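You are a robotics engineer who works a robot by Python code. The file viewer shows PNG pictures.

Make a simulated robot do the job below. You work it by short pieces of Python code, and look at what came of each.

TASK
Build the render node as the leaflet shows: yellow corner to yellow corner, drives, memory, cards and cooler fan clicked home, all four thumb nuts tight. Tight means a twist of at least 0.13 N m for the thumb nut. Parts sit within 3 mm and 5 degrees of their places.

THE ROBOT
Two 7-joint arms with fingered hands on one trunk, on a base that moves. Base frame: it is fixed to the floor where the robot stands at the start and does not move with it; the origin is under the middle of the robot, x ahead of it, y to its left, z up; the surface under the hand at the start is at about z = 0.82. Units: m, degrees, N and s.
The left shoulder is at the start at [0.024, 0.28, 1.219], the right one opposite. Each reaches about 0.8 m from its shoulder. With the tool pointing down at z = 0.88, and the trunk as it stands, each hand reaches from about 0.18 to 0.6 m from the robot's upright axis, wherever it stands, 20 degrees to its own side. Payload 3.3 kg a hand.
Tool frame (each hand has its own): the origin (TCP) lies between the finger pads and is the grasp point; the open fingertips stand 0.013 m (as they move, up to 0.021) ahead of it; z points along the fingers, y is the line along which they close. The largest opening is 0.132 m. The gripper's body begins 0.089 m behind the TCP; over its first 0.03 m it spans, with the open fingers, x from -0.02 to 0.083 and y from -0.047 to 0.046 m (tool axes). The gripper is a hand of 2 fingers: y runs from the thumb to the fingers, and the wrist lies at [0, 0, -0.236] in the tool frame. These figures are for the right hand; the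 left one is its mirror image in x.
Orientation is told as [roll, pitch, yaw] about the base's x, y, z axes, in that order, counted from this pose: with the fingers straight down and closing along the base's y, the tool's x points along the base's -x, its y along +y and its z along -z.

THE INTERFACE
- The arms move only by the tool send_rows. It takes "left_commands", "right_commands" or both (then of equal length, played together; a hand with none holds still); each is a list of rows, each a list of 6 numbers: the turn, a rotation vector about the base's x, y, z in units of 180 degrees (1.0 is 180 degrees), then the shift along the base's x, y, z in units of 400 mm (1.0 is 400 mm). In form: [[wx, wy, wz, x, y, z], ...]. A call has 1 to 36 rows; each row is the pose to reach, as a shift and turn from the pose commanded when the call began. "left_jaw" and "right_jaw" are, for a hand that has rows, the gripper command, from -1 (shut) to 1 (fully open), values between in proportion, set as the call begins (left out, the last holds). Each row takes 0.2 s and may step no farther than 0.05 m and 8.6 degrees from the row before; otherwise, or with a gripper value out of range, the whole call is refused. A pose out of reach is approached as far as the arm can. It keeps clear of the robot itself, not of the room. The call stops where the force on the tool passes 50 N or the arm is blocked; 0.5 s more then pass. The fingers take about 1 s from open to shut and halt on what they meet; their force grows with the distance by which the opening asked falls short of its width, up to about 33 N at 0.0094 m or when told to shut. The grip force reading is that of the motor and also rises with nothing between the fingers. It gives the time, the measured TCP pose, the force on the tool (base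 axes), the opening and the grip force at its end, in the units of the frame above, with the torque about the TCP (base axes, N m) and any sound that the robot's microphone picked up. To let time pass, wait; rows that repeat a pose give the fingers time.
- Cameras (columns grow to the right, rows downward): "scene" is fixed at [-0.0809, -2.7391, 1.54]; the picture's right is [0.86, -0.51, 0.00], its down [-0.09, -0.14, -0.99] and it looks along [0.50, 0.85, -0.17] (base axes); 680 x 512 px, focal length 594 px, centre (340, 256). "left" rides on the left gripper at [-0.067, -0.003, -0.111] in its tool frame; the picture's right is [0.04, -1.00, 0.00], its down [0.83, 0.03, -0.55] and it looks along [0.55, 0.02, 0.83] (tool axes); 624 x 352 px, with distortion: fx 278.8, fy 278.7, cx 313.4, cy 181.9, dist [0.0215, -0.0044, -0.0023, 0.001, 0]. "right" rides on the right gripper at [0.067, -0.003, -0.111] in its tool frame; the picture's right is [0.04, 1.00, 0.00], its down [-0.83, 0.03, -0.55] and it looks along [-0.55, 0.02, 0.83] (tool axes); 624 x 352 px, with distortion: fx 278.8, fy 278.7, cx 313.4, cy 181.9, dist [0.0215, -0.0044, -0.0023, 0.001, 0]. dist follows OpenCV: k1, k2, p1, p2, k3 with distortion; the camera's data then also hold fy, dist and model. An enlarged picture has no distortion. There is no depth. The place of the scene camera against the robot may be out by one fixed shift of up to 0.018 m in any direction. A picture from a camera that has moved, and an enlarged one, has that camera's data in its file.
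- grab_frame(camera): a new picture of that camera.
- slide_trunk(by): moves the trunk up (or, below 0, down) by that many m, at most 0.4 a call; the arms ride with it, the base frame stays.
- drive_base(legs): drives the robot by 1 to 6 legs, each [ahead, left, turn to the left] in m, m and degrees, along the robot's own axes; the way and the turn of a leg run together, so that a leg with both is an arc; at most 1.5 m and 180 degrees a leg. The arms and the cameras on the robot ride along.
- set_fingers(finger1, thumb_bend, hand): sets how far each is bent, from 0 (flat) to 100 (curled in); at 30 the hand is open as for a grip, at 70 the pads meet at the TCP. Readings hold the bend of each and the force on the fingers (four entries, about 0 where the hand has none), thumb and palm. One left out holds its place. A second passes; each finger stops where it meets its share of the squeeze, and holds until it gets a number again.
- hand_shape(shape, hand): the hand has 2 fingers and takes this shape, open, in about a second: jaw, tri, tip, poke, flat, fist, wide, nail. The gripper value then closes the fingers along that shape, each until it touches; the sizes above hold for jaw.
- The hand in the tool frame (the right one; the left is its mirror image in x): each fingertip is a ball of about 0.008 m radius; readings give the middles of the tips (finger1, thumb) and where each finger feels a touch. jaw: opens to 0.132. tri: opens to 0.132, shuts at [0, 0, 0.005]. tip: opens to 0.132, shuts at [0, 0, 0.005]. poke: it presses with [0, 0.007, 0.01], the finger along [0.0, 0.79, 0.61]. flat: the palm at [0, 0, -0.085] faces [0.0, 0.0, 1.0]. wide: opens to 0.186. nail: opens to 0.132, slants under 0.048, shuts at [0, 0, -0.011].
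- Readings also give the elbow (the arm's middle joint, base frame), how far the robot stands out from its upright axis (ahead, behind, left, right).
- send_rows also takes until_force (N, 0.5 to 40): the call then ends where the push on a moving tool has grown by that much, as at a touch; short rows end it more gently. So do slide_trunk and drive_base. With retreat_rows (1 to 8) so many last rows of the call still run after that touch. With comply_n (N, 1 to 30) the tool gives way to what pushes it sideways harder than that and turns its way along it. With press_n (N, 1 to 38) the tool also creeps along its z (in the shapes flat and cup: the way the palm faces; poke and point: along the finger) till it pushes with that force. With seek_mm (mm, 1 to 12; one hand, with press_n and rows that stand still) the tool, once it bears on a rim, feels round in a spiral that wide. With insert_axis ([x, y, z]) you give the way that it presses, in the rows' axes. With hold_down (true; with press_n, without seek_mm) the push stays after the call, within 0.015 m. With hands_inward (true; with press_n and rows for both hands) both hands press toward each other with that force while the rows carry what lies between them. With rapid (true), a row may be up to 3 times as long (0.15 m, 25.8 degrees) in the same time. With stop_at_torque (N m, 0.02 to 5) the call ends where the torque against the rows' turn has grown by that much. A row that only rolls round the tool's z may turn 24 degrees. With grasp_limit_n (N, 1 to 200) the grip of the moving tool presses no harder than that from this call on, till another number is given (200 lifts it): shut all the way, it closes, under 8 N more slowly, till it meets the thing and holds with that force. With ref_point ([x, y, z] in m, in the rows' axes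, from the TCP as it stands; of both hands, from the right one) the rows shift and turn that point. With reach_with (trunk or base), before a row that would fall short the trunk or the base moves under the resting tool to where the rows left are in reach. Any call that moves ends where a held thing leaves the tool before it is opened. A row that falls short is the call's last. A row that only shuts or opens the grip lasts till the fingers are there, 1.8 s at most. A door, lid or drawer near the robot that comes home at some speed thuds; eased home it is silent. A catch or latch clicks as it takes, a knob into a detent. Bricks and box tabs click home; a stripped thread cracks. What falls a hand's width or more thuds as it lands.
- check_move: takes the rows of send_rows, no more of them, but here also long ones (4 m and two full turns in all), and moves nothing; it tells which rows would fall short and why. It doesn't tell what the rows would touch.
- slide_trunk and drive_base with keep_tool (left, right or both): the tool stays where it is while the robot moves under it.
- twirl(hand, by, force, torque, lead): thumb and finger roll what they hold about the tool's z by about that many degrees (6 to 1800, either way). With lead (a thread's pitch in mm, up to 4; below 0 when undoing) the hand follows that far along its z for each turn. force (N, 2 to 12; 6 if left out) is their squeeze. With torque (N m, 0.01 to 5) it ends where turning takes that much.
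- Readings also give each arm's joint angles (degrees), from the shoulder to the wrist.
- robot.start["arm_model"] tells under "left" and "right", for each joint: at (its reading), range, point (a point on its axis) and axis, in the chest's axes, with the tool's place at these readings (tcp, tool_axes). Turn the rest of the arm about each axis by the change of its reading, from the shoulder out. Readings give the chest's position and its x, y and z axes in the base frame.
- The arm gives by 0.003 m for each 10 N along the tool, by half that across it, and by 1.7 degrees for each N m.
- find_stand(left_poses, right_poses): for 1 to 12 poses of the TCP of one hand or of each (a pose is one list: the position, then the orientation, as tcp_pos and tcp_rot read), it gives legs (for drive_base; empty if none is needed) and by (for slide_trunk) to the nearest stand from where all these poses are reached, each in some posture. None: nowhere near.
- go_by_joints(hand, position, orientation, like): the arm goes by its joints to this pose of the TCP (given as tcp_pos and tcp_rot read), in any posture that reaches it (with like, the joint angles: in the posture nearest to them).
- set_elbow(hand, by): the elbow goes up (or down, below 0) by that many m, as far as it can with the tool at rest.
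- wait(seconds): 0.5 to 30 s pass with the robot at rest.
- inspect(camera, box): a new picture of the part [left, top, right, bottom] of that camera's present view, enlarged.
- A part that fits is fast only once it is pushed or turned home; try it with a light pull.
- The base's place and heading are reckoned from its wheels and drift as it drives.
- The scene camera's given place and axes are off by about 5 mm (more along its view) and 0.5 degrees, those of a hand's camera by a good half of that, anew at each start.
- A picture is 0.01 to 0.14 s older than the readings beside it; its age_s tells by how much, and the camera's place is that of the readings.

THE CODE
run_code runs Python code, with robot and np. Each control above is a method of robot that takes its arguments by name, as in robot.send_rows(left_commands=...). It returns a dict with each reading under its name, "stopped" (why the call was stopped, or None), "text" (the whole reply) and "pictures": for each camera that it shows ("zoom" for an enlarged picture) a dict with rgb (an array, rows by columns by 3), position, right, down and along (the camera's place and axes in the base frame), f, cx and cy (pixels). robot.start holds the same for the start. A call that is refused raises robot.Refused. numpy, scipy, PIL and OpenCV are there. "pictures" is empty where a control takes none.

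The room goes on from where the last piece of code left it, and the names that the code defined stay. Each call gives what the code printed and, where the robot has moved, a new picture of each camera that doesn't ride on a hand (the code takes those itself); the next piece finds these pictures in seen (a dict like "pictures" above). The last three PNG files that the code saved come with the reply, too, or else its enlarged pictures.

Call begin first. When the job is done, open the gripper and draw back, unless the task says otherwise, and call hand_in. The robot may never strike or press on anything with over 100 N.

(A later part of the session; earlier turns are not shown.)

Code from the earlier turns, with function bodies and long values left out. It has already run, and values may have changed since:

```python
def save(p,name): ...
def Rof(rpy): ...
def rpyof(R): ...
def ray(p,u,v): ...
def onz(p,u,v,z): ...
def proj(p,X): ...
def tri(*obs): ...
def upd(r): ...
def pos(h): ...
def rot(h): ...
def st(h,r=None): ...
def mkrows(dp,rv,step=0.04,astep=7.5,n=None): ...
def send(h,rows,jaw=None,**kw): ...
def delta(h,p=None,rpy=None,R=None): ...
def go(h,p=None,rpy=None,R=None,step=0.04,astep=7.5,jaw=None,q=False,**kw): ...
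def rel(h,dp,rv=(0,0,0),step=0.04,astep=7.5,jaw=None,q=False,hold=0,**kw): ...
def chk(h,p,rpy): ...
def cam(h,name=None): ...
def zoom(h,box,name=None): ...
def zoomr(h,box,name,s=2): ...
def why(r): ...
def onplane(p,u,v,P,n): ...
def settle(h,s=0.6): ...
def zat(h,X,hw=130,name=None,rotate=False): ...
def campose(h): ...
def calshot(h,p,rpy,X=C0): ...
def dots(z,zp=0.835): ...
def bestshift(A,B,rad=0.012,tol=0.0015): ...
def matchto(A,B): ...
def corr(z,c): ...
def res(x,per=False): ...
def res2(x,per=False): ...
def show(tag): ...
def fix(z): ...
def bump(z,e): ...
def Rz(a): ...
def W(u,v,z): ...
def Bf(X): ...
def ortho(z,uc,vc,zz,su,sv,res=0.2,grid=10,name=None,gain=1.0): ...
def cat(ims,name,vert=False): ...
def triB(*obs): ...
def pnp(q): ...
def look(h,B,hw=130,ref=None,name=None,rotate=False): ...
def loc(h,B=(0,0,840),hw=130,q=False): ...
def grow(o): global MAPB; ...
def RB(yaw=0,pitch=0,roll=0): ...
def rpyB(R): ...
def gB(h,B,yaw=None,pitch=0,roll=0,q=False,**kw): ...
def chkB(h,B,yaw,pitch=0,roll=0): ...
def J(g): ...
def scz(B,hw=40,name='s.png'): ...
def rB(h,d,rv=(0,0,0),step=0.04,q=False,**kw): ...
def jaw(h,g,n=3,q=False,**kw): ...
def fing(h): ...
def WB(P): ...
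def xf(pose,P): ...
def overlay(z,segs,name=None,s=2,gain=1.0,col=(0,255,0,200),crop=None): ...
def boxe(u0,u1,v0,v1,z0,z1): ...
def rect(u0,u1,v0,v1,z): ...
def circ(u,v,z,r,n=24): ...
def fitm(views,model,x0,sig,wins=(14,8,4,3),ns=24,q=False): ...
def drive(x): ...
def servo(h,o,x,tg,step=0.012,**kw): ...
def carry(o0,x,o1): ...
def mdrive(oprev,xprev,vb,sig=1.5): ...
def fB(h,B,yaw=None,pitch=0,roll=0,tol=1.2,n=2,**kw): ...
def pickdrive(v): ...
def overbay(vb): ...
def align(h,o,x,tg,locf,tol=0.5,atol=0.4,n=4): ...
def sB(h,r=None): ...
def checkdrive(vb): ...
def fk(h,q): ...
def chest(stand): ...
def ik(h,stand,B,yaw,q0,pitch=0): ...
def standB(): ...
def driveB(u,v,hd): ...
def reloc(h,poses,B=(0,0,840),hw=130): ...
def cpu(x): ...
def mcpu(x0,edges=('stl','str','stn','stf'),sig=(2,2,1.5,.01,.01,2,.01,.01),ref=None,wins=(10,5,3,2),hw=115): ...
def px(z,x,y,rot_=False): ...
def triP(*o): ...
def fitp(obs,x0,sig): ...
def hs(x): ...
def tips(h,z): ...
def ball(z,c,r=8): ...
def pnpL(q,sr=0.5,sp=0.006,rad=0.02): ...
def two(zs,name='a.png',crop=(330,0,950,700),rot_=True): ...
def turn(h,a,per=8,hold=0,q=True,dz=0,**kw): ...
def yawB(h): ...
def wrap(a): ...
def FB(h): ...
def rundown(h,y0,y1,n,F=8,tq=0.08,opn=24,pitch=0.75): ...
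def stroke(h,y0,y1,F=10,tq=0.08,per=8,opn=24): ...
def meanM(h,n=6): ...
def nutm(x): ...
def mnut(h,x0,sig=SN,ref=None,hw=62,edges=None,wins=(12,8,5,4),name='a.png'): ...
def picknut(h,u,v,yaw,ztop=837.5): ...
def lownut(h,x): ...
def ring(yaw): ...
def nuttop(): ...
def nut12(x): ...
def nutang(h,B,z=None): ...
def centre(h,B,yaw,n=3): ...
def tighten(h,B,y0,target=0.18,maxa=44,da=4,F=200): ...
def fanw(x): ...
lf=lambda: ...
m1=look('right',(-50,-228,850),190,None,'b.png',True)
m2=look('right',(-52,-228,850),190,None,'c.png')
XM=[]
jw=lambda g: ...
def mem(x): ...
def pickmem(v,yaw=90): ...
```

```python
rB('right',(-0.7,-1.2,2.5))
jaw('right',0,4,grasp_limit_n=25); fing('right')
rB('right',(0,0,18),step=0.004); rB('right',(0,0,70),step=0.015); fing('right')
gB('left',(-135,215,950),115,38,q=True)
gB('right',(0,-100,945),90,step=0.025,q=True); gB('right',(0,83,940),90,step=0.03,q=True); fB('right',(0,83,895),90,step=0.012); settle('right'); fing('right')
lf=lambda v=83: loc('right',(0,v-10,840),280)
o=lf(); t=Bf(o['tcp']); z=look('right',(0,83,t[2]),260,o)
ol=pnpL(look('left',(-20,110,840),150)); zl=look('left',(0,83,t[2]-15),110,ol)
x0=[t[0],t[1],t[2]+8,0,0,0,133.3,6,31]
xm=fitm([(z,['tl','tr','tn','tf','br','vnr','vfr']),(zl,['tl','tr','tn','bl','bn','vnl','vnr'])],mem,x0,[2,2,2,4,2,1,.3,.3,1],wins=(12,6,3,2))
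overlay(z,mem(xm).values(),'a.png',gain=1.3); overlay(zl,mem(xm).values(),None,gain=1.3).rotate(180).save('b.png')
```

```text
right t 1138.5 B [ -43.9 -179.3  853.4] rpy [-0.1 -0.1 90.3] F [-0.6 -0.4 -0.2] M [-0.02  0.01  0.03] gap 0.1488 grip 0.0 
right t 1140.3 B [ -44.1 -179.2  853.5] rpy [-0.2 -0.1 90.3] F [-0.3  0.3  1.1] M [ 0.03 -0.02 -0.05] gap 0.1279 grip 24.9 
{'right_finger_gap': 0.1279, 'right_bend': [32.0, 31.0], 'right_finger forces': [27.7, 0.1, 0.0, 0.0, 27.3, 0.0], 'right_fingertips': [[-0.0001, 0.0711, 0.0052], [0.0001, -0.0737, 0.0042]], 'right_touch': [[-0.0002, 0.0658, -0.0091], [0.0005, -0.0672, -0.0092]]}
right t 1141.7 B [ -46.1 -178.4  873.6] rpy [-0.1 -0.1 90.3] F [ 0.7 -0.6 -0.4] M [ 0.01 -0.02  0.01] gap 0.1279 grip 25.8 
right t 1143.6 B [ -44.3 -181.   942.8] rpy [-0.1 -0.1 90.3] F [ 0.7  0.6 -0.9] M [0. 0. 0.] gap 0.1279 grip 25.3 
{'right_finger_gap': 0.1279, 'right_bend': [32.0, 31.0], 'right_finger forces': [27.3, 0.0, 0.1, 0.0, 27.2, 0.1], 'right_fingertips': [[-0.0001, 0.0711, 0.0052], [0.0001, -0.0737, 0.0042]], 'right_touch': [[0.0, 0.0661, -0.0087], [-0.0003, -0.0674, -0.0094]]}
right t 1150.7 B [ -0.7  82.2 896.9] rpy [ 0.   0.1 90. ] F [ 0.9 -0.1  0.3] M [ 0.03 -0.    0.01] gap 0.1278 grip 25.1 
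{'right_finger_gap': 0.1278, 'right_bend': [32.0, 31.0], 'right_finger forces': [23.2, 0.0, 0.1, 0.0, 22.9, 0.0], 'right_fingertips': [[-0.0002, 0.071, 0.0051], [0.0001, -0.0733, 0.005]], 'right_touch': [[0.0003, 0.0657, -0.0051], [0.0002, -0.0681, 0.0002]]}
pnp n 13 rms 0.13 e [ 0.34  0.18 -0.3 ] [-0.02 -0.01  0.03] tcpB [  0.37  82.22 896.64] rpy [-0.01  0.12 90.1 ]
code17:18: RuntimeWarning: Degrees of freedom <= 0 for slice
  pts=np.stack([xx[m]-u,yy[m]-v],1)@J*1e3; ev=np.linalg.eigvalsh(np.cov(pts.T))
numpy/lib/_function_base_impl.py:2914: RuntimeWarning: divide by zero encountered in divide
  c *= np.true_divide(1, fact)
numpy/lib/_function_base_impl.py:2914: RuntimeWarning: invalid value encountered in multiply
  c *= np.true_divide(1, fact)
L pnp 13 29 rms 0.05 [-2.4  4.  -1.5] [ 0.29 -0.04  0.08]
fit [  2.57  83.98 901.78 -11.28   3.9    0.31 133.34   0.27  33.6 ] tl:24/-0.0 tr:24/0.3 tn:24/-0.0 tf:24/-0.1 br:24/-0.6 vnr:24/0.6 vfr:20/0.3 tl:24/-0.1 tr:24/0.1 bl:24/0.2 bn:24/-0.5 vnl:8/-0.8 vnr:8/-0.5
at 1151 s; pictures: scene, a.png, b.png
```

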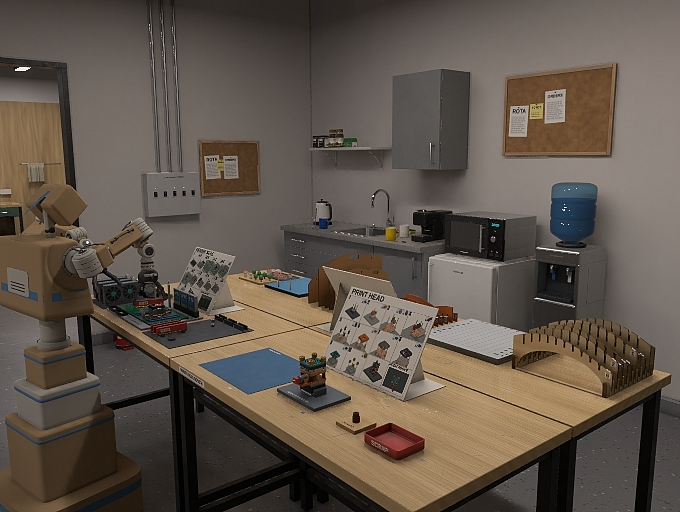

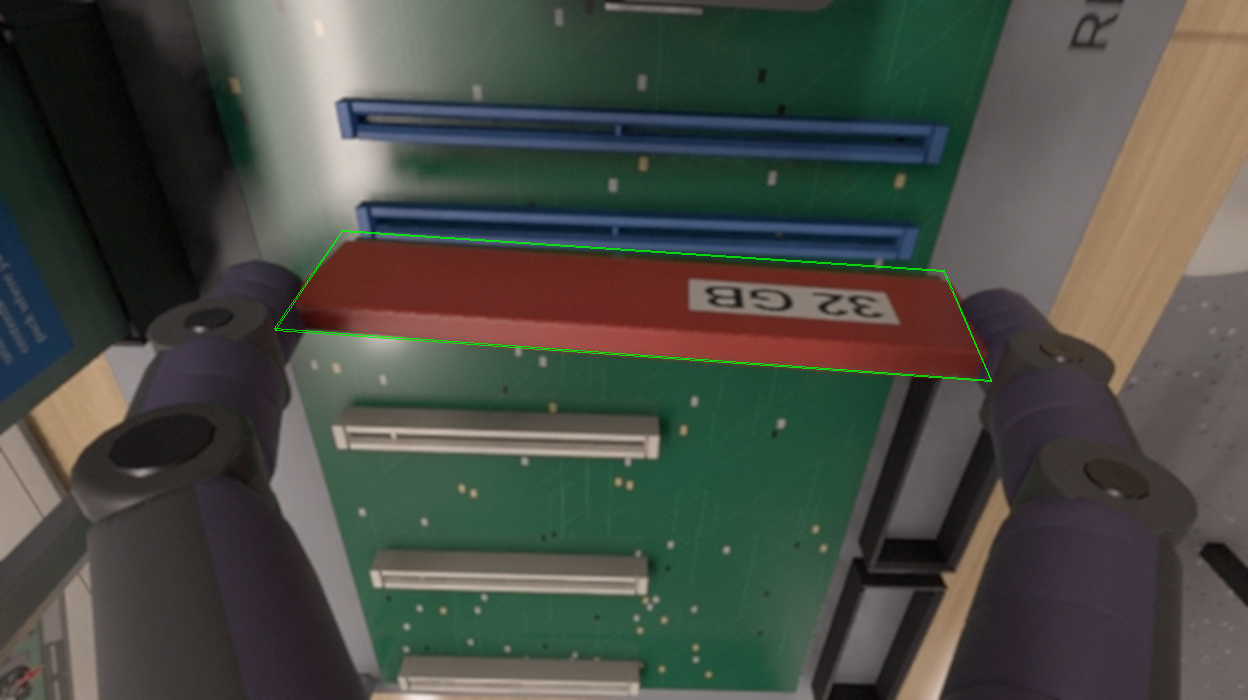

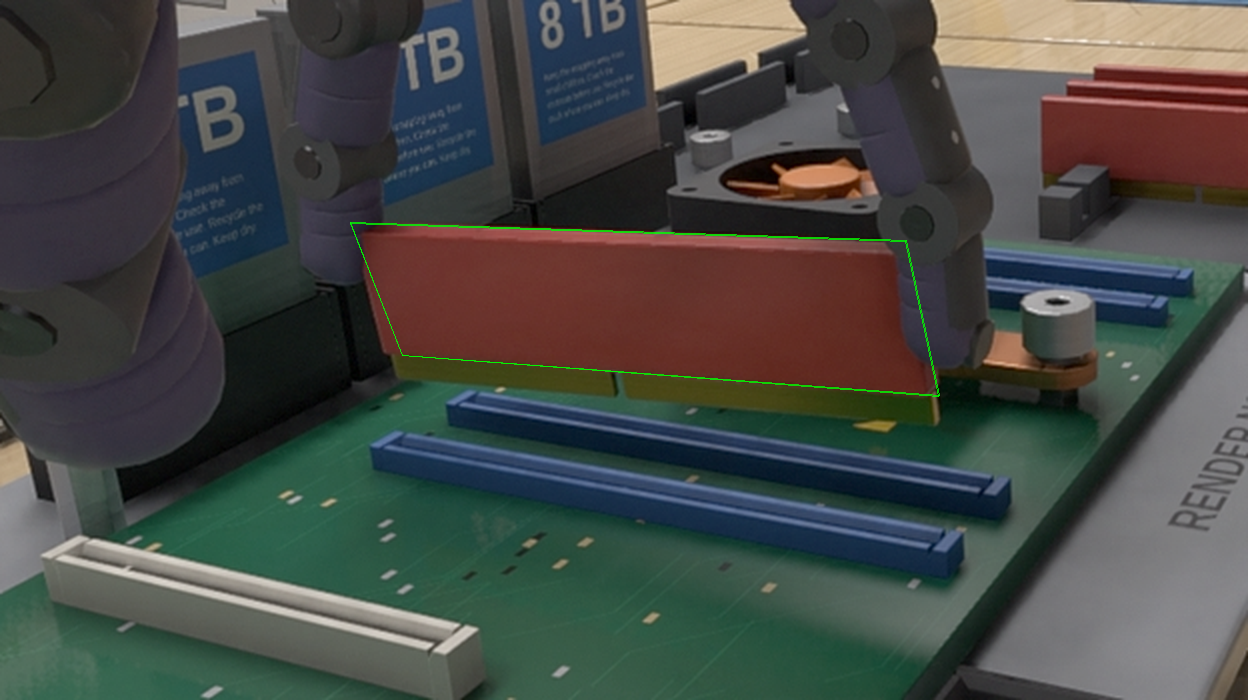

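```python
def mem(x):
    e={k:xf(x,v) for k,v in boxe(-66.65,66.65,-3,3,-x[6],0).items()}
    e['gl']=xf(x,[(-66.65,0.8,-x[7]),(66.65,0.8,-x[7])]); e['gr']=xf(x,[(-66.65,-0.8,-x[7]),(66.65,-0.8,-x[7])]); e['key']=xf(x,[(5.7,0.8,-x[7]),(5.7,0.8,-x[6])]); return e
print(triP(px(z,358,241),px(zl,385,353,1)),triP(px(z,946,272),px(zl,938,396,1)))
xm=fitm([(z,['tl','br','vnr','vfr']),(zl,['tr','bl','gl','vfl'])],mem,[1,82.5,900,-2,3.9,0,31,37],[2,2,2,4,2,1,1,1],wins=(10,6,3,2))
overlay(z,mem(xm).values(),'a.png',gain=1.3); overlay(zl,mem(xm).values(),None,gain=1.3).rotate(180).save('b.png')
```

```text
(array([ 65.55,  80.7 , 865.23]), [2.24, 2.24]) (array([-66.53,  77.83, 873.41]), [0.22, 0.22])
fit [  0.57  82.11 900.28   0.8    3.71  -0.71  33.69  40.75] tl:24/0.0 br:24/0.2 vnr:22/-0.1 vfr:24/0.0 tr:24/0.0 bl:24/0.0 gl:23/0.1 vfl:24/-0.0
at 1151 s; pictures: a.png, b.png
```

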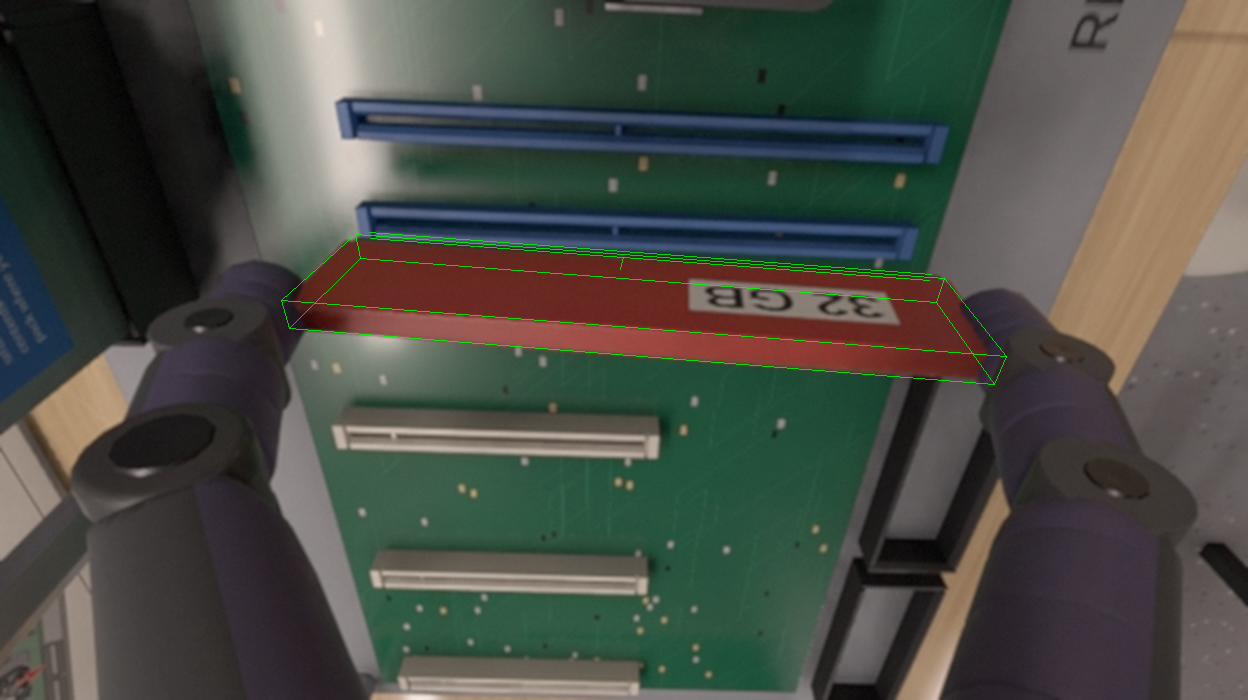

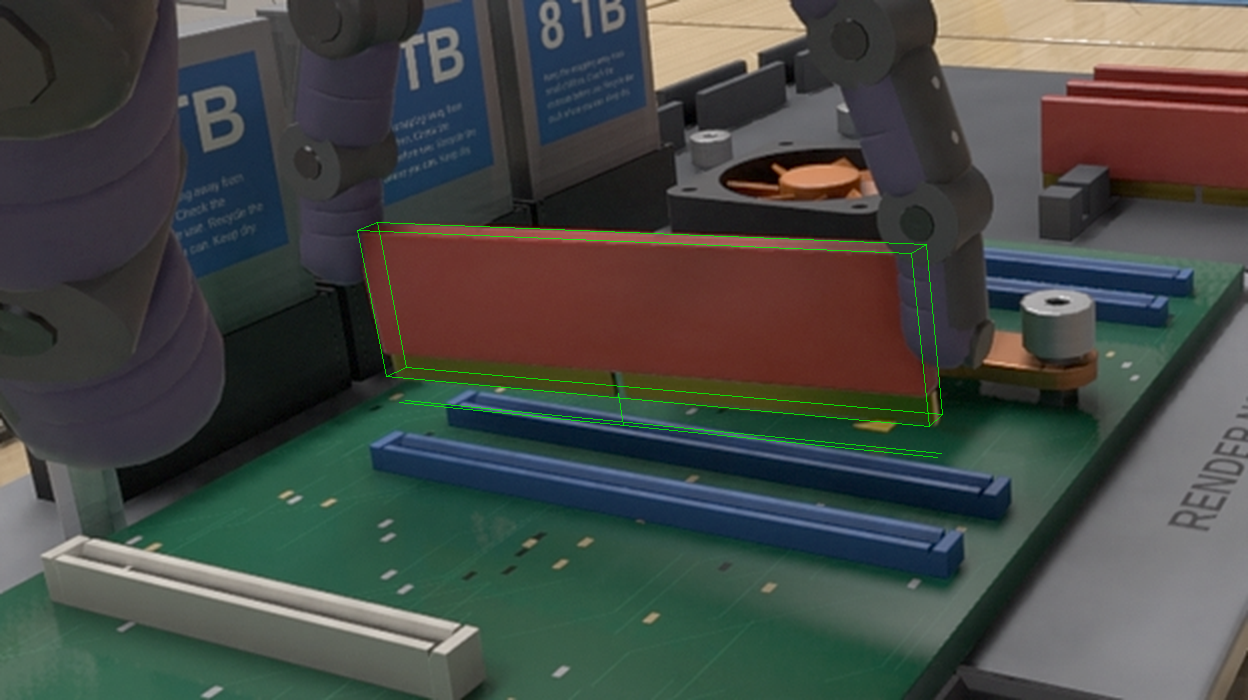

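```python
def mem(x):
    L=x[8]/2; e={k:xf(x,v) for k,v in boxe(-L,L,-3,3,-x[6],0).items()}
    e['gl']=xf(x,[(-L,0.8,-x[7]),(L,0.8,-x[7])]); e['gr']=xf(x,[(-L,-0.8,-x[7]),(L,-0.8,-x[7])]); e['key']=xf(x,[(5.7,0.8,-x[7]),(5.7,0.8,-x[6])]); return e
xm=fitm([(z,['tl','br','vnr','vfr']),(zl,['tr','bl','gl','vfl'])],mem,[0.5,82.1,900.3,-2.2,3.7,-0.7,27.8,34.3,133],[2,2,2,4,2,1,1,1,1],wins=(4,3,2))
overlay(z,mem(xm).values(),'a.png',gain=1.3); overlay(zl,mem(xm).values(),None,gain=1.3).rotate(180).save('b.png')
```

```text
fit [  2.03  82.37 900.06  -3.13   3.71   0.02  28.49  35.62 130.28] tl:24/-0.0 br:24/0.0 vnr:24/-0.1 vfr:24/0.3 tr:24/-0.1 bl:24/-0.0 gl:24/-0.1 vfl:24/0.6
at 1151 s; pictures: a.png, b.png
```

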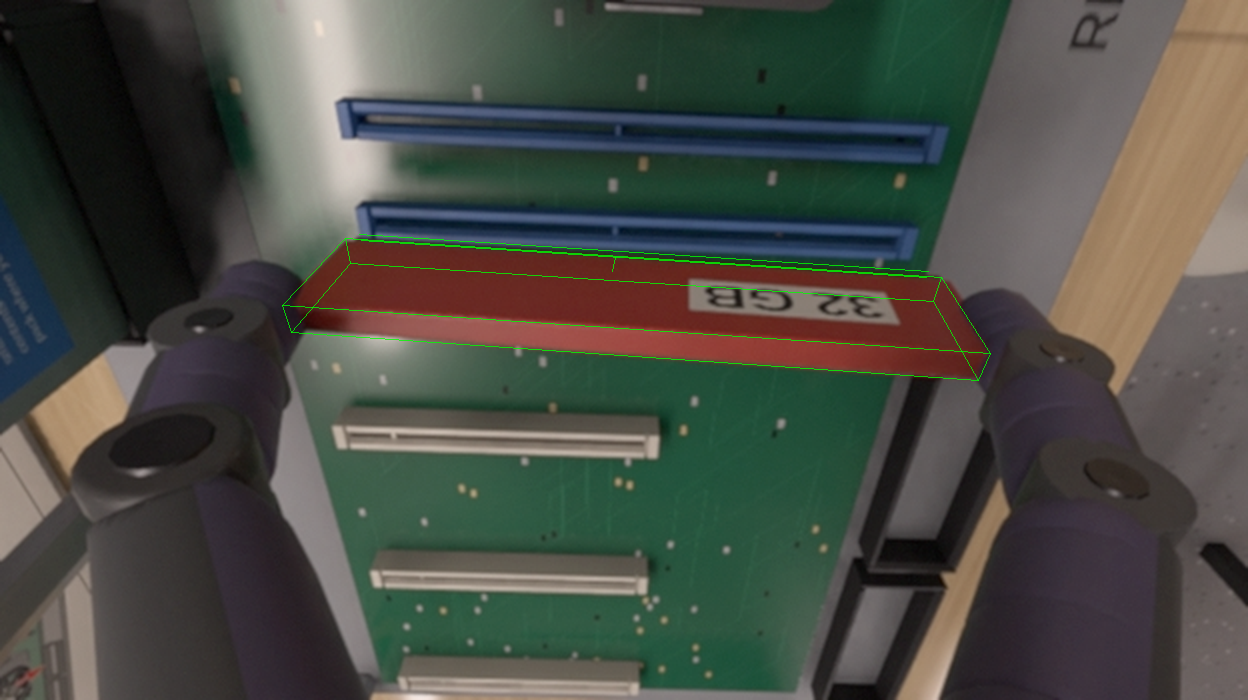

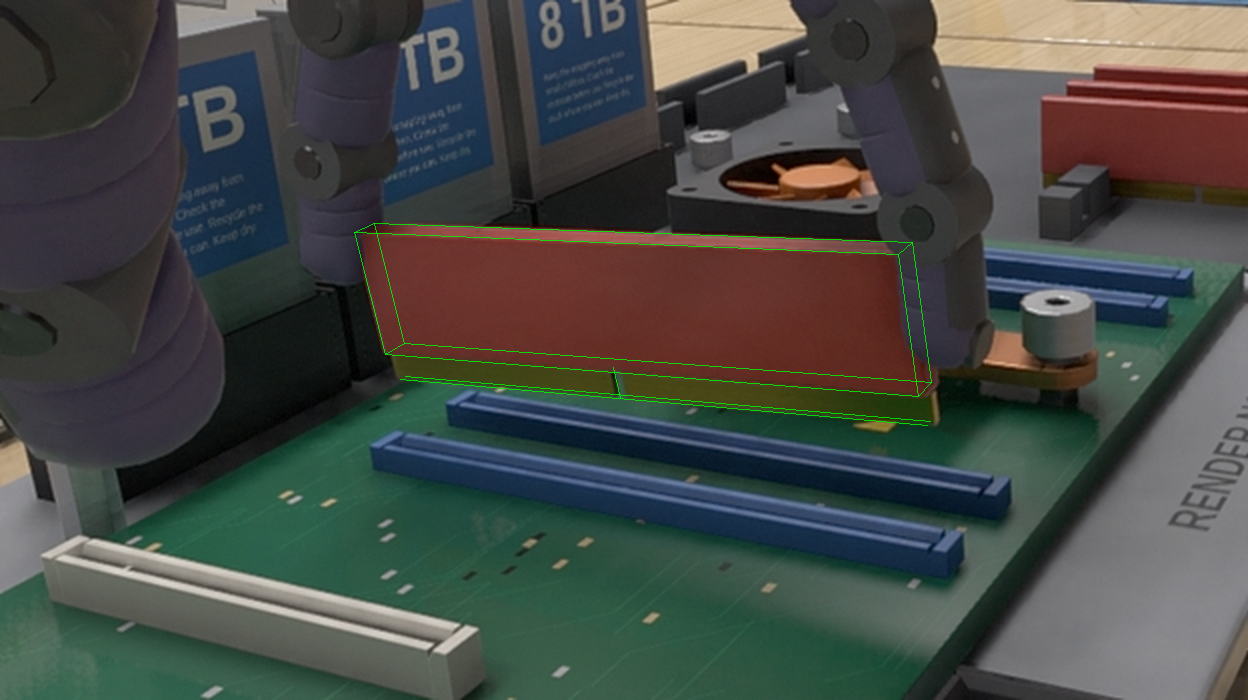

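```python
def mmem(o_prev,x,v,wins=(6,4,2),sig=(1.5,1,1.5,2,1.5,.7,.2,.2,.5),useR=True):
    o=lf(v); x0=carry(o_prev,x,o); z=look('right',(0,v,x0[2]-5),260,o)
    ol=pnpL(look('left',(-20,110,840),150)); zl=look('left',(0,v,x0[2]-20),110,ol)
    x=fitm([(z,['tl','br','vnr','vfr']),(zl,['tr','bl','gl','vfl'])],mem,x0,sig,wins=wins)
    print('gold centre',xf(x,(0,0,-x[7]))[0].round(2))
    overlay(z,mem(x).values(),'a.png',gain=1.3); overlay(zl,mem(x).values(),None,gain=1.3).rotate(180).save('b.png'); return o,x
r=servo('right',o,xm,[0,83,884],step=0.008,grasp_limit_n=12); fing('right')
o,xm=mmem(o,xm,83)
```

```text
move [ -1.81   0.82 -16.16] [ 3.13 -3.71 -0.02]
right t 1152.4 B [ -2.5  82.1 882. ] rpy [-3.8 -3.  90.1] F [ 0.1 -0.3  0.1] M [ 0.02 -0.04  0.01] gap 0.1291 grip 12.9 
{'right_finger_gap': 0.1291, 'right_bend': [31.0, 31.0], 'right_finger forces': [12.1, 0.0, 0.1, 0.0, 11.9, 0.1], 'right_fingertips': [[-0.0003, 0.0721, 0.0051], [0.0001, -0.0733, 0.005]], 'right_touch': [[-0.0002, 0.0659, -0.0069], [0.0006, -0.0672, -0.0006]]}
pnp n 14 rms 0.11 e [-0.32 -0.25  0.08] [-0.05 -0.01  0.09] tcpB [ -2.24  82.68 882.07] rpy [-3.77 -2.93 90.24]
L pnp 13 31 rms 0.07 [-2.5  4.  -1.5] [ 0.27 -0.06  0.08]
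fit [ -1.67  82.59 885.43  -0.09   0.13   0.18  28.67  35.7  131.03] tl:24/-0.2 br:24/0.0 vnr:24/-0.3 vfr:24/0.2 tr:24/-0.0 bl:24/-0.0 gl:24/-0.0 vfl:24/0.5
gold centre [ -1.75  82.53 849.73]
at 1152 s; pictures: scene, a.png, b.png
```

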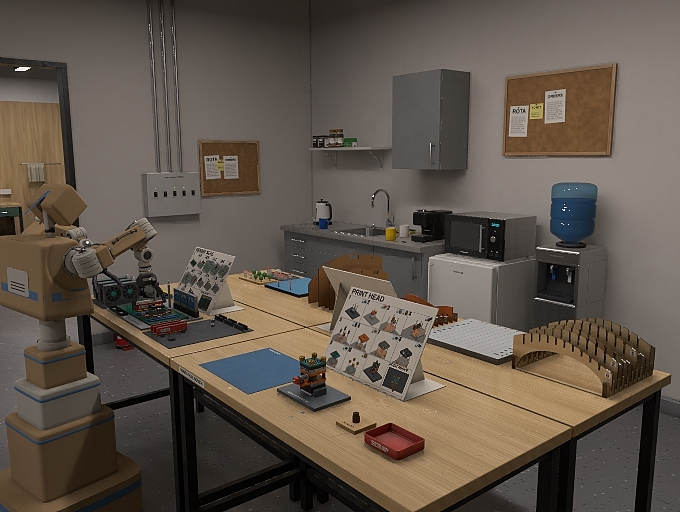

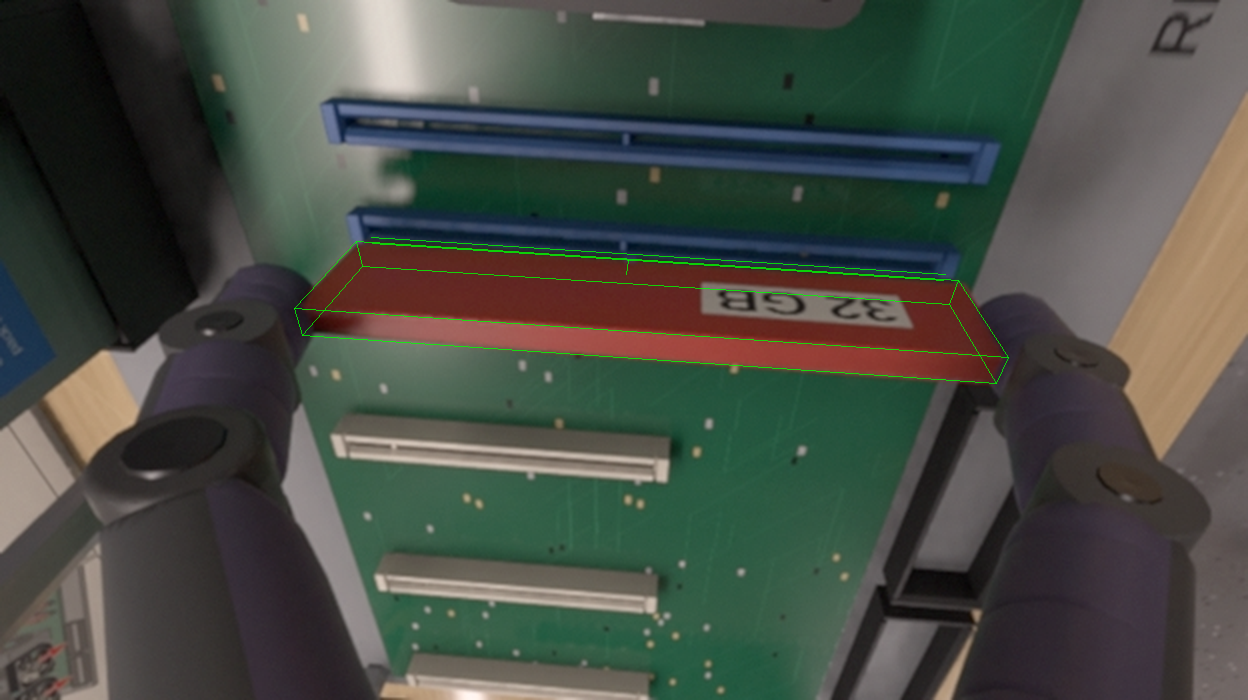

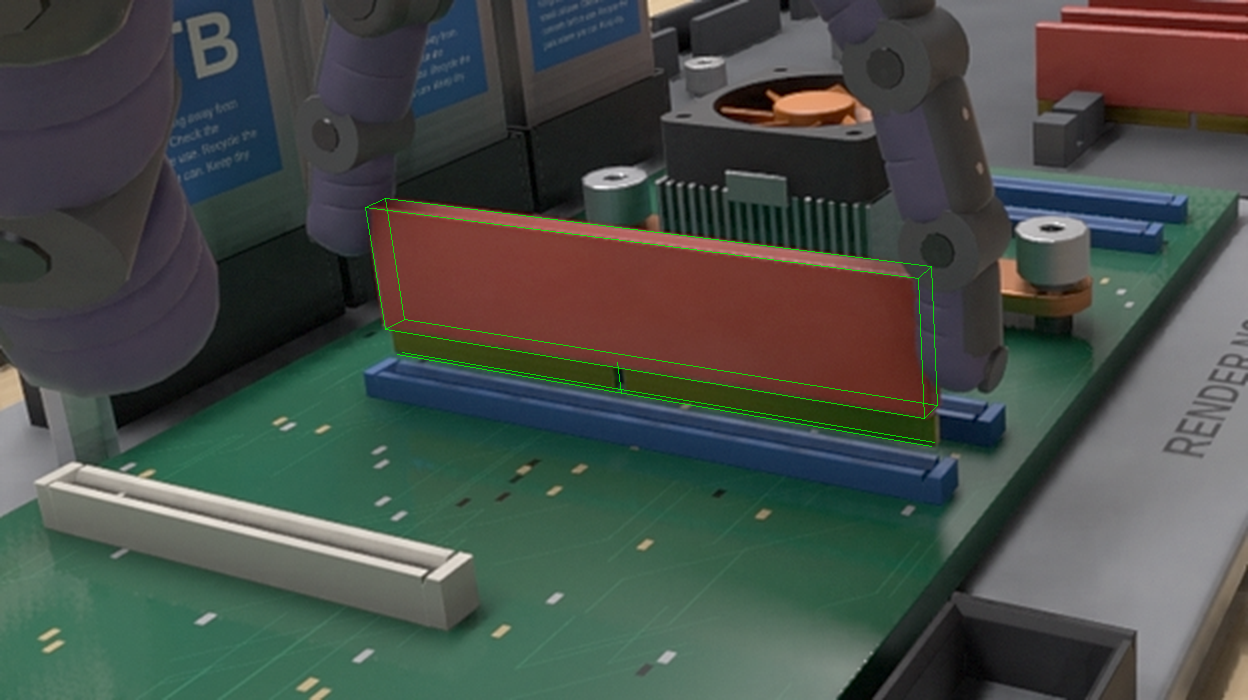

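```python
r=rB('right',(1.7,0.45,-1.5)); o,xm=mmem(o,xm,83)
g=xf(xm,(0,0,-xm[7]))[0]
if abs(g[0])<0.8 and abs(g[1]-83)<0.8:
    r=rB('right',(-g[0]*.5,(83-g[1])*.5,-9),step=0.001,until_force=4); fing('right'); o,xm=mmem(o,xm,83)
```

```text
right t 1153.0 B [  0.5  82.9 878.8] rpy [-3.7 -3.  90.1] F [ 0.5  0.  -0.6] M [0.02 0.01 0.03] gap 0.1293 grip 12.0 
pnp n 13 rms 0.10 e [-0.85  0.12  1.07] [-0.04 -0.    0.09] tcpB [  0.25  83.19 879.92] rpy [-3.69 -2.9  90.22]
L pnp 15 29 rms 0.07 [-2.3  3.9 -1.7] [ 0.26 -0.05  0.09]
fit [  0.99  83.07 883.38  -0.08   0.22   0.16  28.67  35.29 131.12] tl:24/-0.1 br:24/0.0 vnr:24/-0.1 vfr:24/0.3 tr:24/0.0 bl:24/-0.0 gl:24/0.0 vfl:24/0.5
gold centre [  0.86  83.02 848.08]
at 1153 s; pictures: scene, a.png, b.png
```

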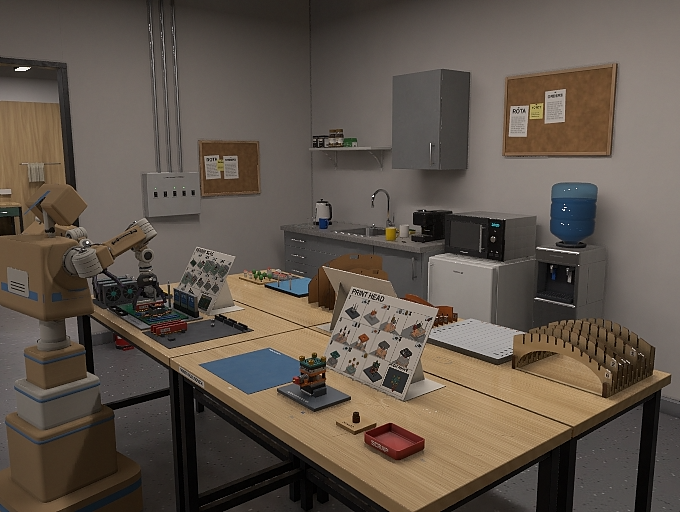

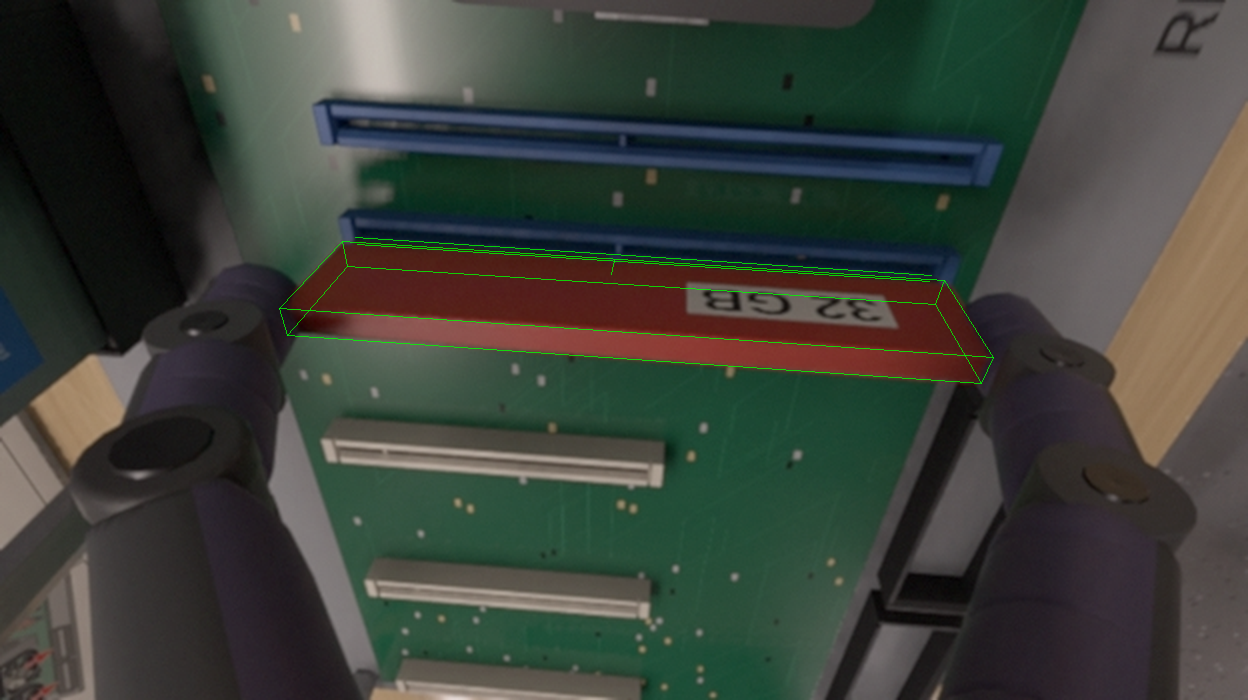

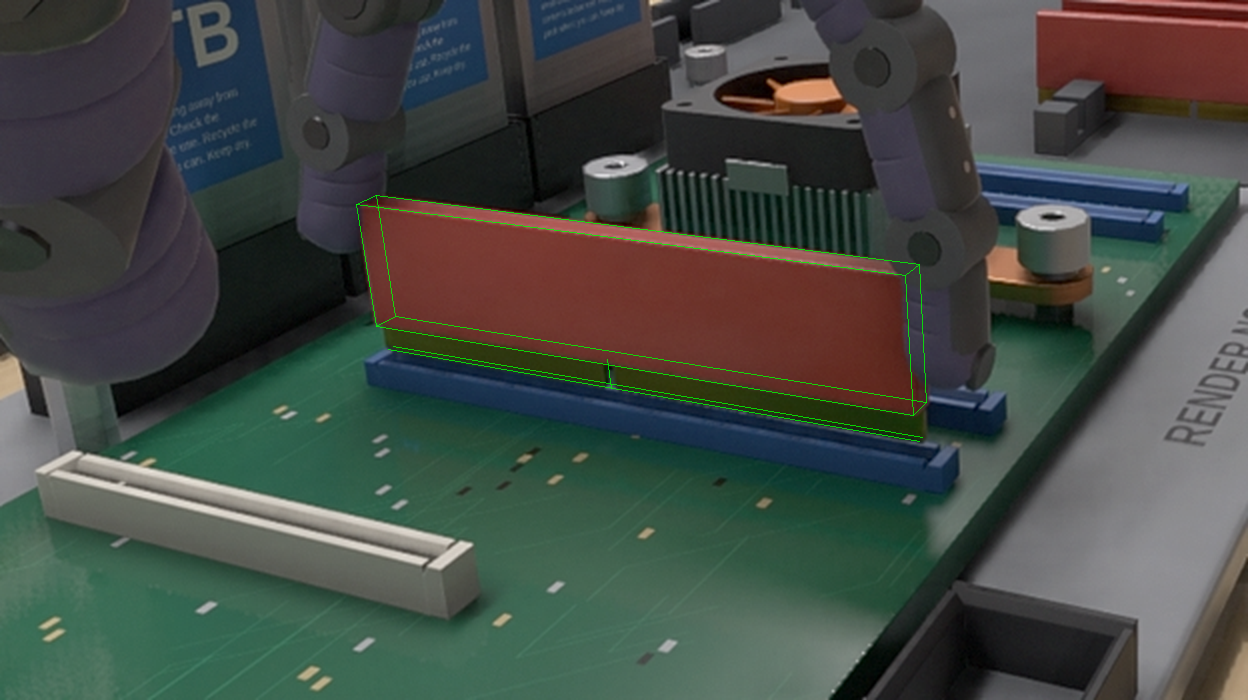

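```python
rB('right',(-0.7,0,0),q=True)
r=rB('right',(0,0,-11),step=0.001,until_force=6); fing('right')
z=look('left',(0,83,858),110,ol,'b.png',True)
```

```text
right t 1156.2 B [ -0.2  84.  871. ] rpy [-3.8 -3.  90.2] F [-1.1 -0.9  2.7] M [-0.02 -0.05  0.  ] gap 0.1295 grip 11.8 ['heard: snap', 'stopped in row 11  (touch)']
{'right_finger_gap': 0.1295, 'right_bend': [31.0, 31.0], 'right_finger forces': [10.4, 0.0, 0.0, 0.0, 10.0, 0.0], 'right_fingertips': [[-0.0002, 0.0732, 0.0054], [0.0001, -0.0745, 0.0061]], 'right_touch': [[-0.0001, 0.0659, -0.008], [-0.0001, -0.0675, -0.0008]]}
at 1156 s; pictures: scene, b.png
```

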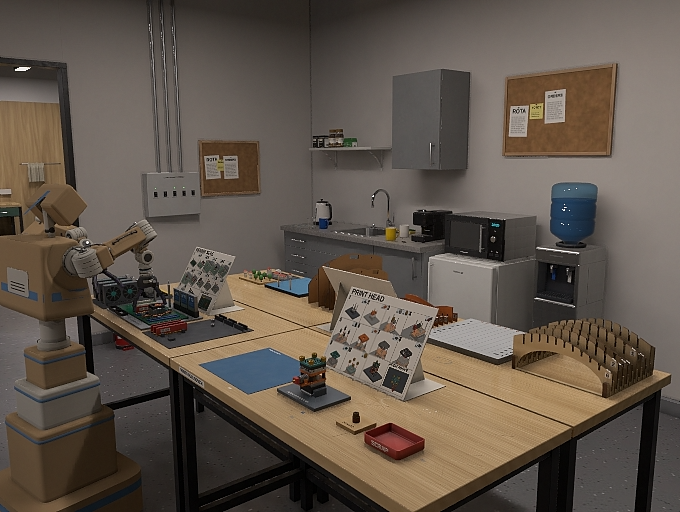

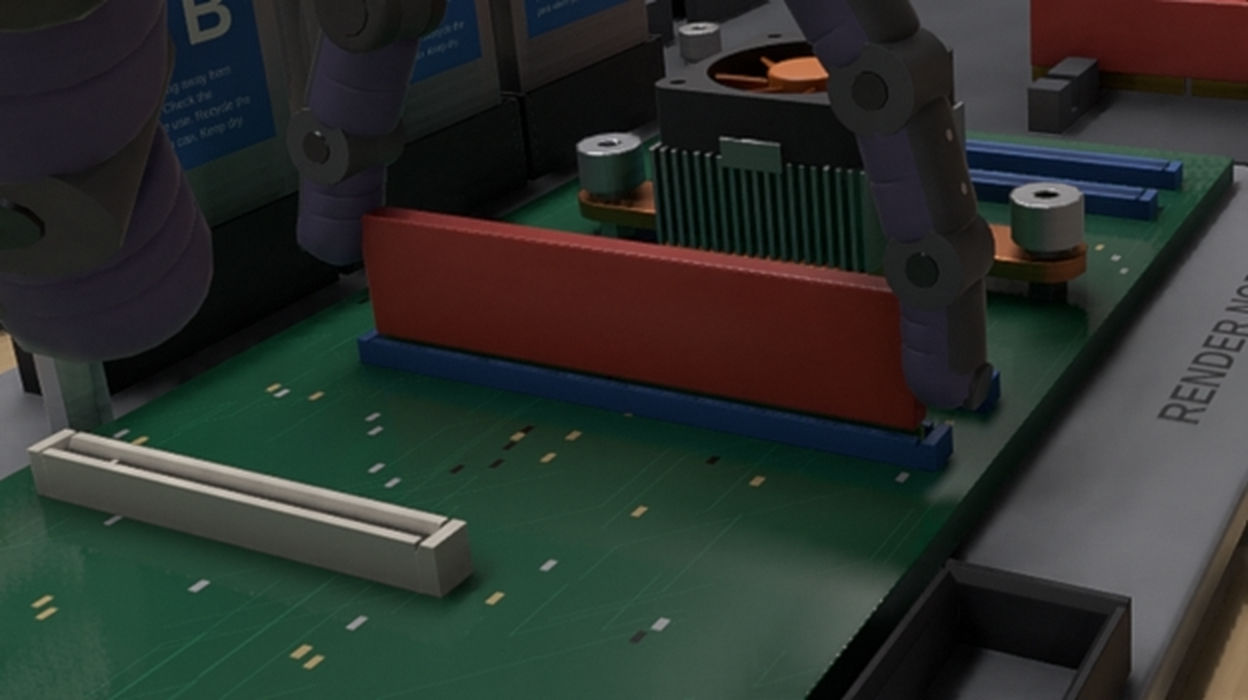

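```python
def mem0(x): return {k:xf(x,v) for k,v in boxe(-x[6]/2,x[6]/2,-3,3,-28.5,0).items()}
def pickmem(v,yaw=90):
    fB('right',(-46,v,885),yaw,jaw=jw(148)); settle('right')
    z=look('right',(-46,v,850),250)
    x=fitm([(z,['tl','tr','tn','tf'])],mem0,[-46,v,860.3,0,0,0,134.5],[2,2,.01,.01,.01,1,1],wins=(8,4,2))
    for i in range(3):
        d=np.r_[x[:2],856]-Bf(z['tcp'])
        if i and np.abs(d).max()<0.8: break
        r=rB('right',d*(0.85 if i else 1),step=0.005,until_force=3,q=True); settle('right')
        z=look('right',(-46,v,850),260)
        x=fitm([(z,['tl','tr','tn','tf'])],mem0,x,[2,2,.01,.01,.01,1,1],wins=(6,3,2),q=True); print('off',(x[:3]-Bf(z['tcp'])).round(2))
    jaw('right',0,3,grasp_limit_n=10); fing('right')
    rB('right',(0,0,18),step=0.005,q=True); rB('right',(0,0,70),step=0.02,q=True); fing('right')
    return z,x
def release():
    send('right',[[0]*6]*2,jw(146)); rB('right',(0,0,65),step=0.015,q=True)
def overslot(v,zt=905,hwl=110):
    gB('right',(0,v,945),90,step=0.035,q=True); gB('right',(0,v,zt),90,step=0.015,q=True); fing('right')
    o=lf(v); t=Bf(o['tcp']); z=look('right',(0,v,t[2]),260,o)
    ol=pnpL(look('left',(-20,110,840),150)); zl=look('left',(0,v,t[2]-15),hwl,ol)
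    x=fitm([(z,['tl','br','vnr','vfr']),(zl,['tr','gl','vfl'])],mem,[t[0],t[1],t[2]+3.5,0,0,0,28.6,35.6,131],[2,2,2,4,2,1,.1,.1,.3],wins=(10,6,4,2))
    x=fitm([(z,['tl','br','vnr','vfr']),(zl,['tr','bl','gl','vfl'])],mem,x,[2,2,2,4,2,1,.1,.1,.3],wins=(3,2))
    overlay(z,mem(x).values(),'a.png',gain=1.3); overlay(zl,mem(x).values(),None,gain=1.3).rotate(180).save('b.png'); return o,x
release(); gB('right',(-46,-200,935),90,q=True)
pickmem(-210.9); o,xm=overslot(58)
```

```text
right t 1163.9 B [ -45.6 -210.7  886.9] rpy [ 0.1 -0.6 89.9] F [-0.7  0.4 -0.3] M [-0.   -0.02 -0.02] gap 0.1478 grip 0.0 
fit [ -44.83 -209.59  860.3     0.      0.      0.06  134.64] tl:24/0.3 tr:24/-0.2 tn:24/0.0 tf:24/0.0
off [-0.25 -0.76  4.68]
right t 1168.4 B [ -44.6 -210.   856.8] rpy [ 0.  -0.5 89.9] F [0.  0.1 1.8] M [ 0.   -0.07  0.  ] gap 0.1282 grip 9.6 
{'right_finger_gap': 0.1282, 'right_bend': [31.0, 31.0], 'right_finger forces': [12.4, 0.1, 0.1, 0.1, 12.9, 0.0], 'right_fingertips': [[-0.0008, 0.0723, 0.0053], [-0.0005, -0.0743, 0.0035]], 'right_touch': [[0.0, 0.0671, -0.0082], [-0.0003, -0.0666, -0.0086]]}
{'right_finger_gap': 0.1283, 'right_bend': [31.0, 31.0], 'right_finger forces': [12.4, 0.0, 0.0, 0.0, 12.1, 0.1], 'right_fingertips': [[-0.0008, 0.0723, 0.0053], [-0.0005, -0.0732, 0.0051]], 'right_touch': [[0.0003, 0.0673, -0.0084], [0.0002, -0.0664, -0.0061]]}
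{'right_finger_gap': 0.1292, 'right_bend': [30.0, 30.0], 'right_finger forces': [12.8, 0.0, 0.0, 0.0, 12.6, 0.0], 'right_fingertips': [[-0.0012, 0.0743, 0.0041], [0.0009, -0.0737, 0.0045]], 'right_touch': [[0.0, 0.0678, -0.0082], [0.001, -0.0667, -0.0061]]}
pnp n 13 rms 0.12 e [ 0.65  0.25 -0.15] [-0.03  0.01  0.06] tcpB [ -3.06  57.24 905.21] rpy [-0.11  0.01 90.53]
L pnp 15 32 rms 0.10 [-2.3  4.  -1.7] [ 0.27 -0.08  0.09]
fit [ -4.29  54.68 911.43   3.17   0.84   0.6   30.15  35.54 131.92] tl:23/0.0 br:24/0.0 vnr:24/0.0 vfr:24/-0.0 tr:24/0.1 gl:24/0.0 vfl:24/0.3
fit [ -4.13  54.69 911.38   2.4    0.84   0.72  28.71  35.56 131.57] tl:23/0.1 br:24/-0.4 vnr:24/-0.2 vfr:24/0.2 tr:24/0.1 bl:24/-0.1 gl:24/0.1 vfl:24/0.4
at 1175 s; pictures: scene, a.png, b.png
```

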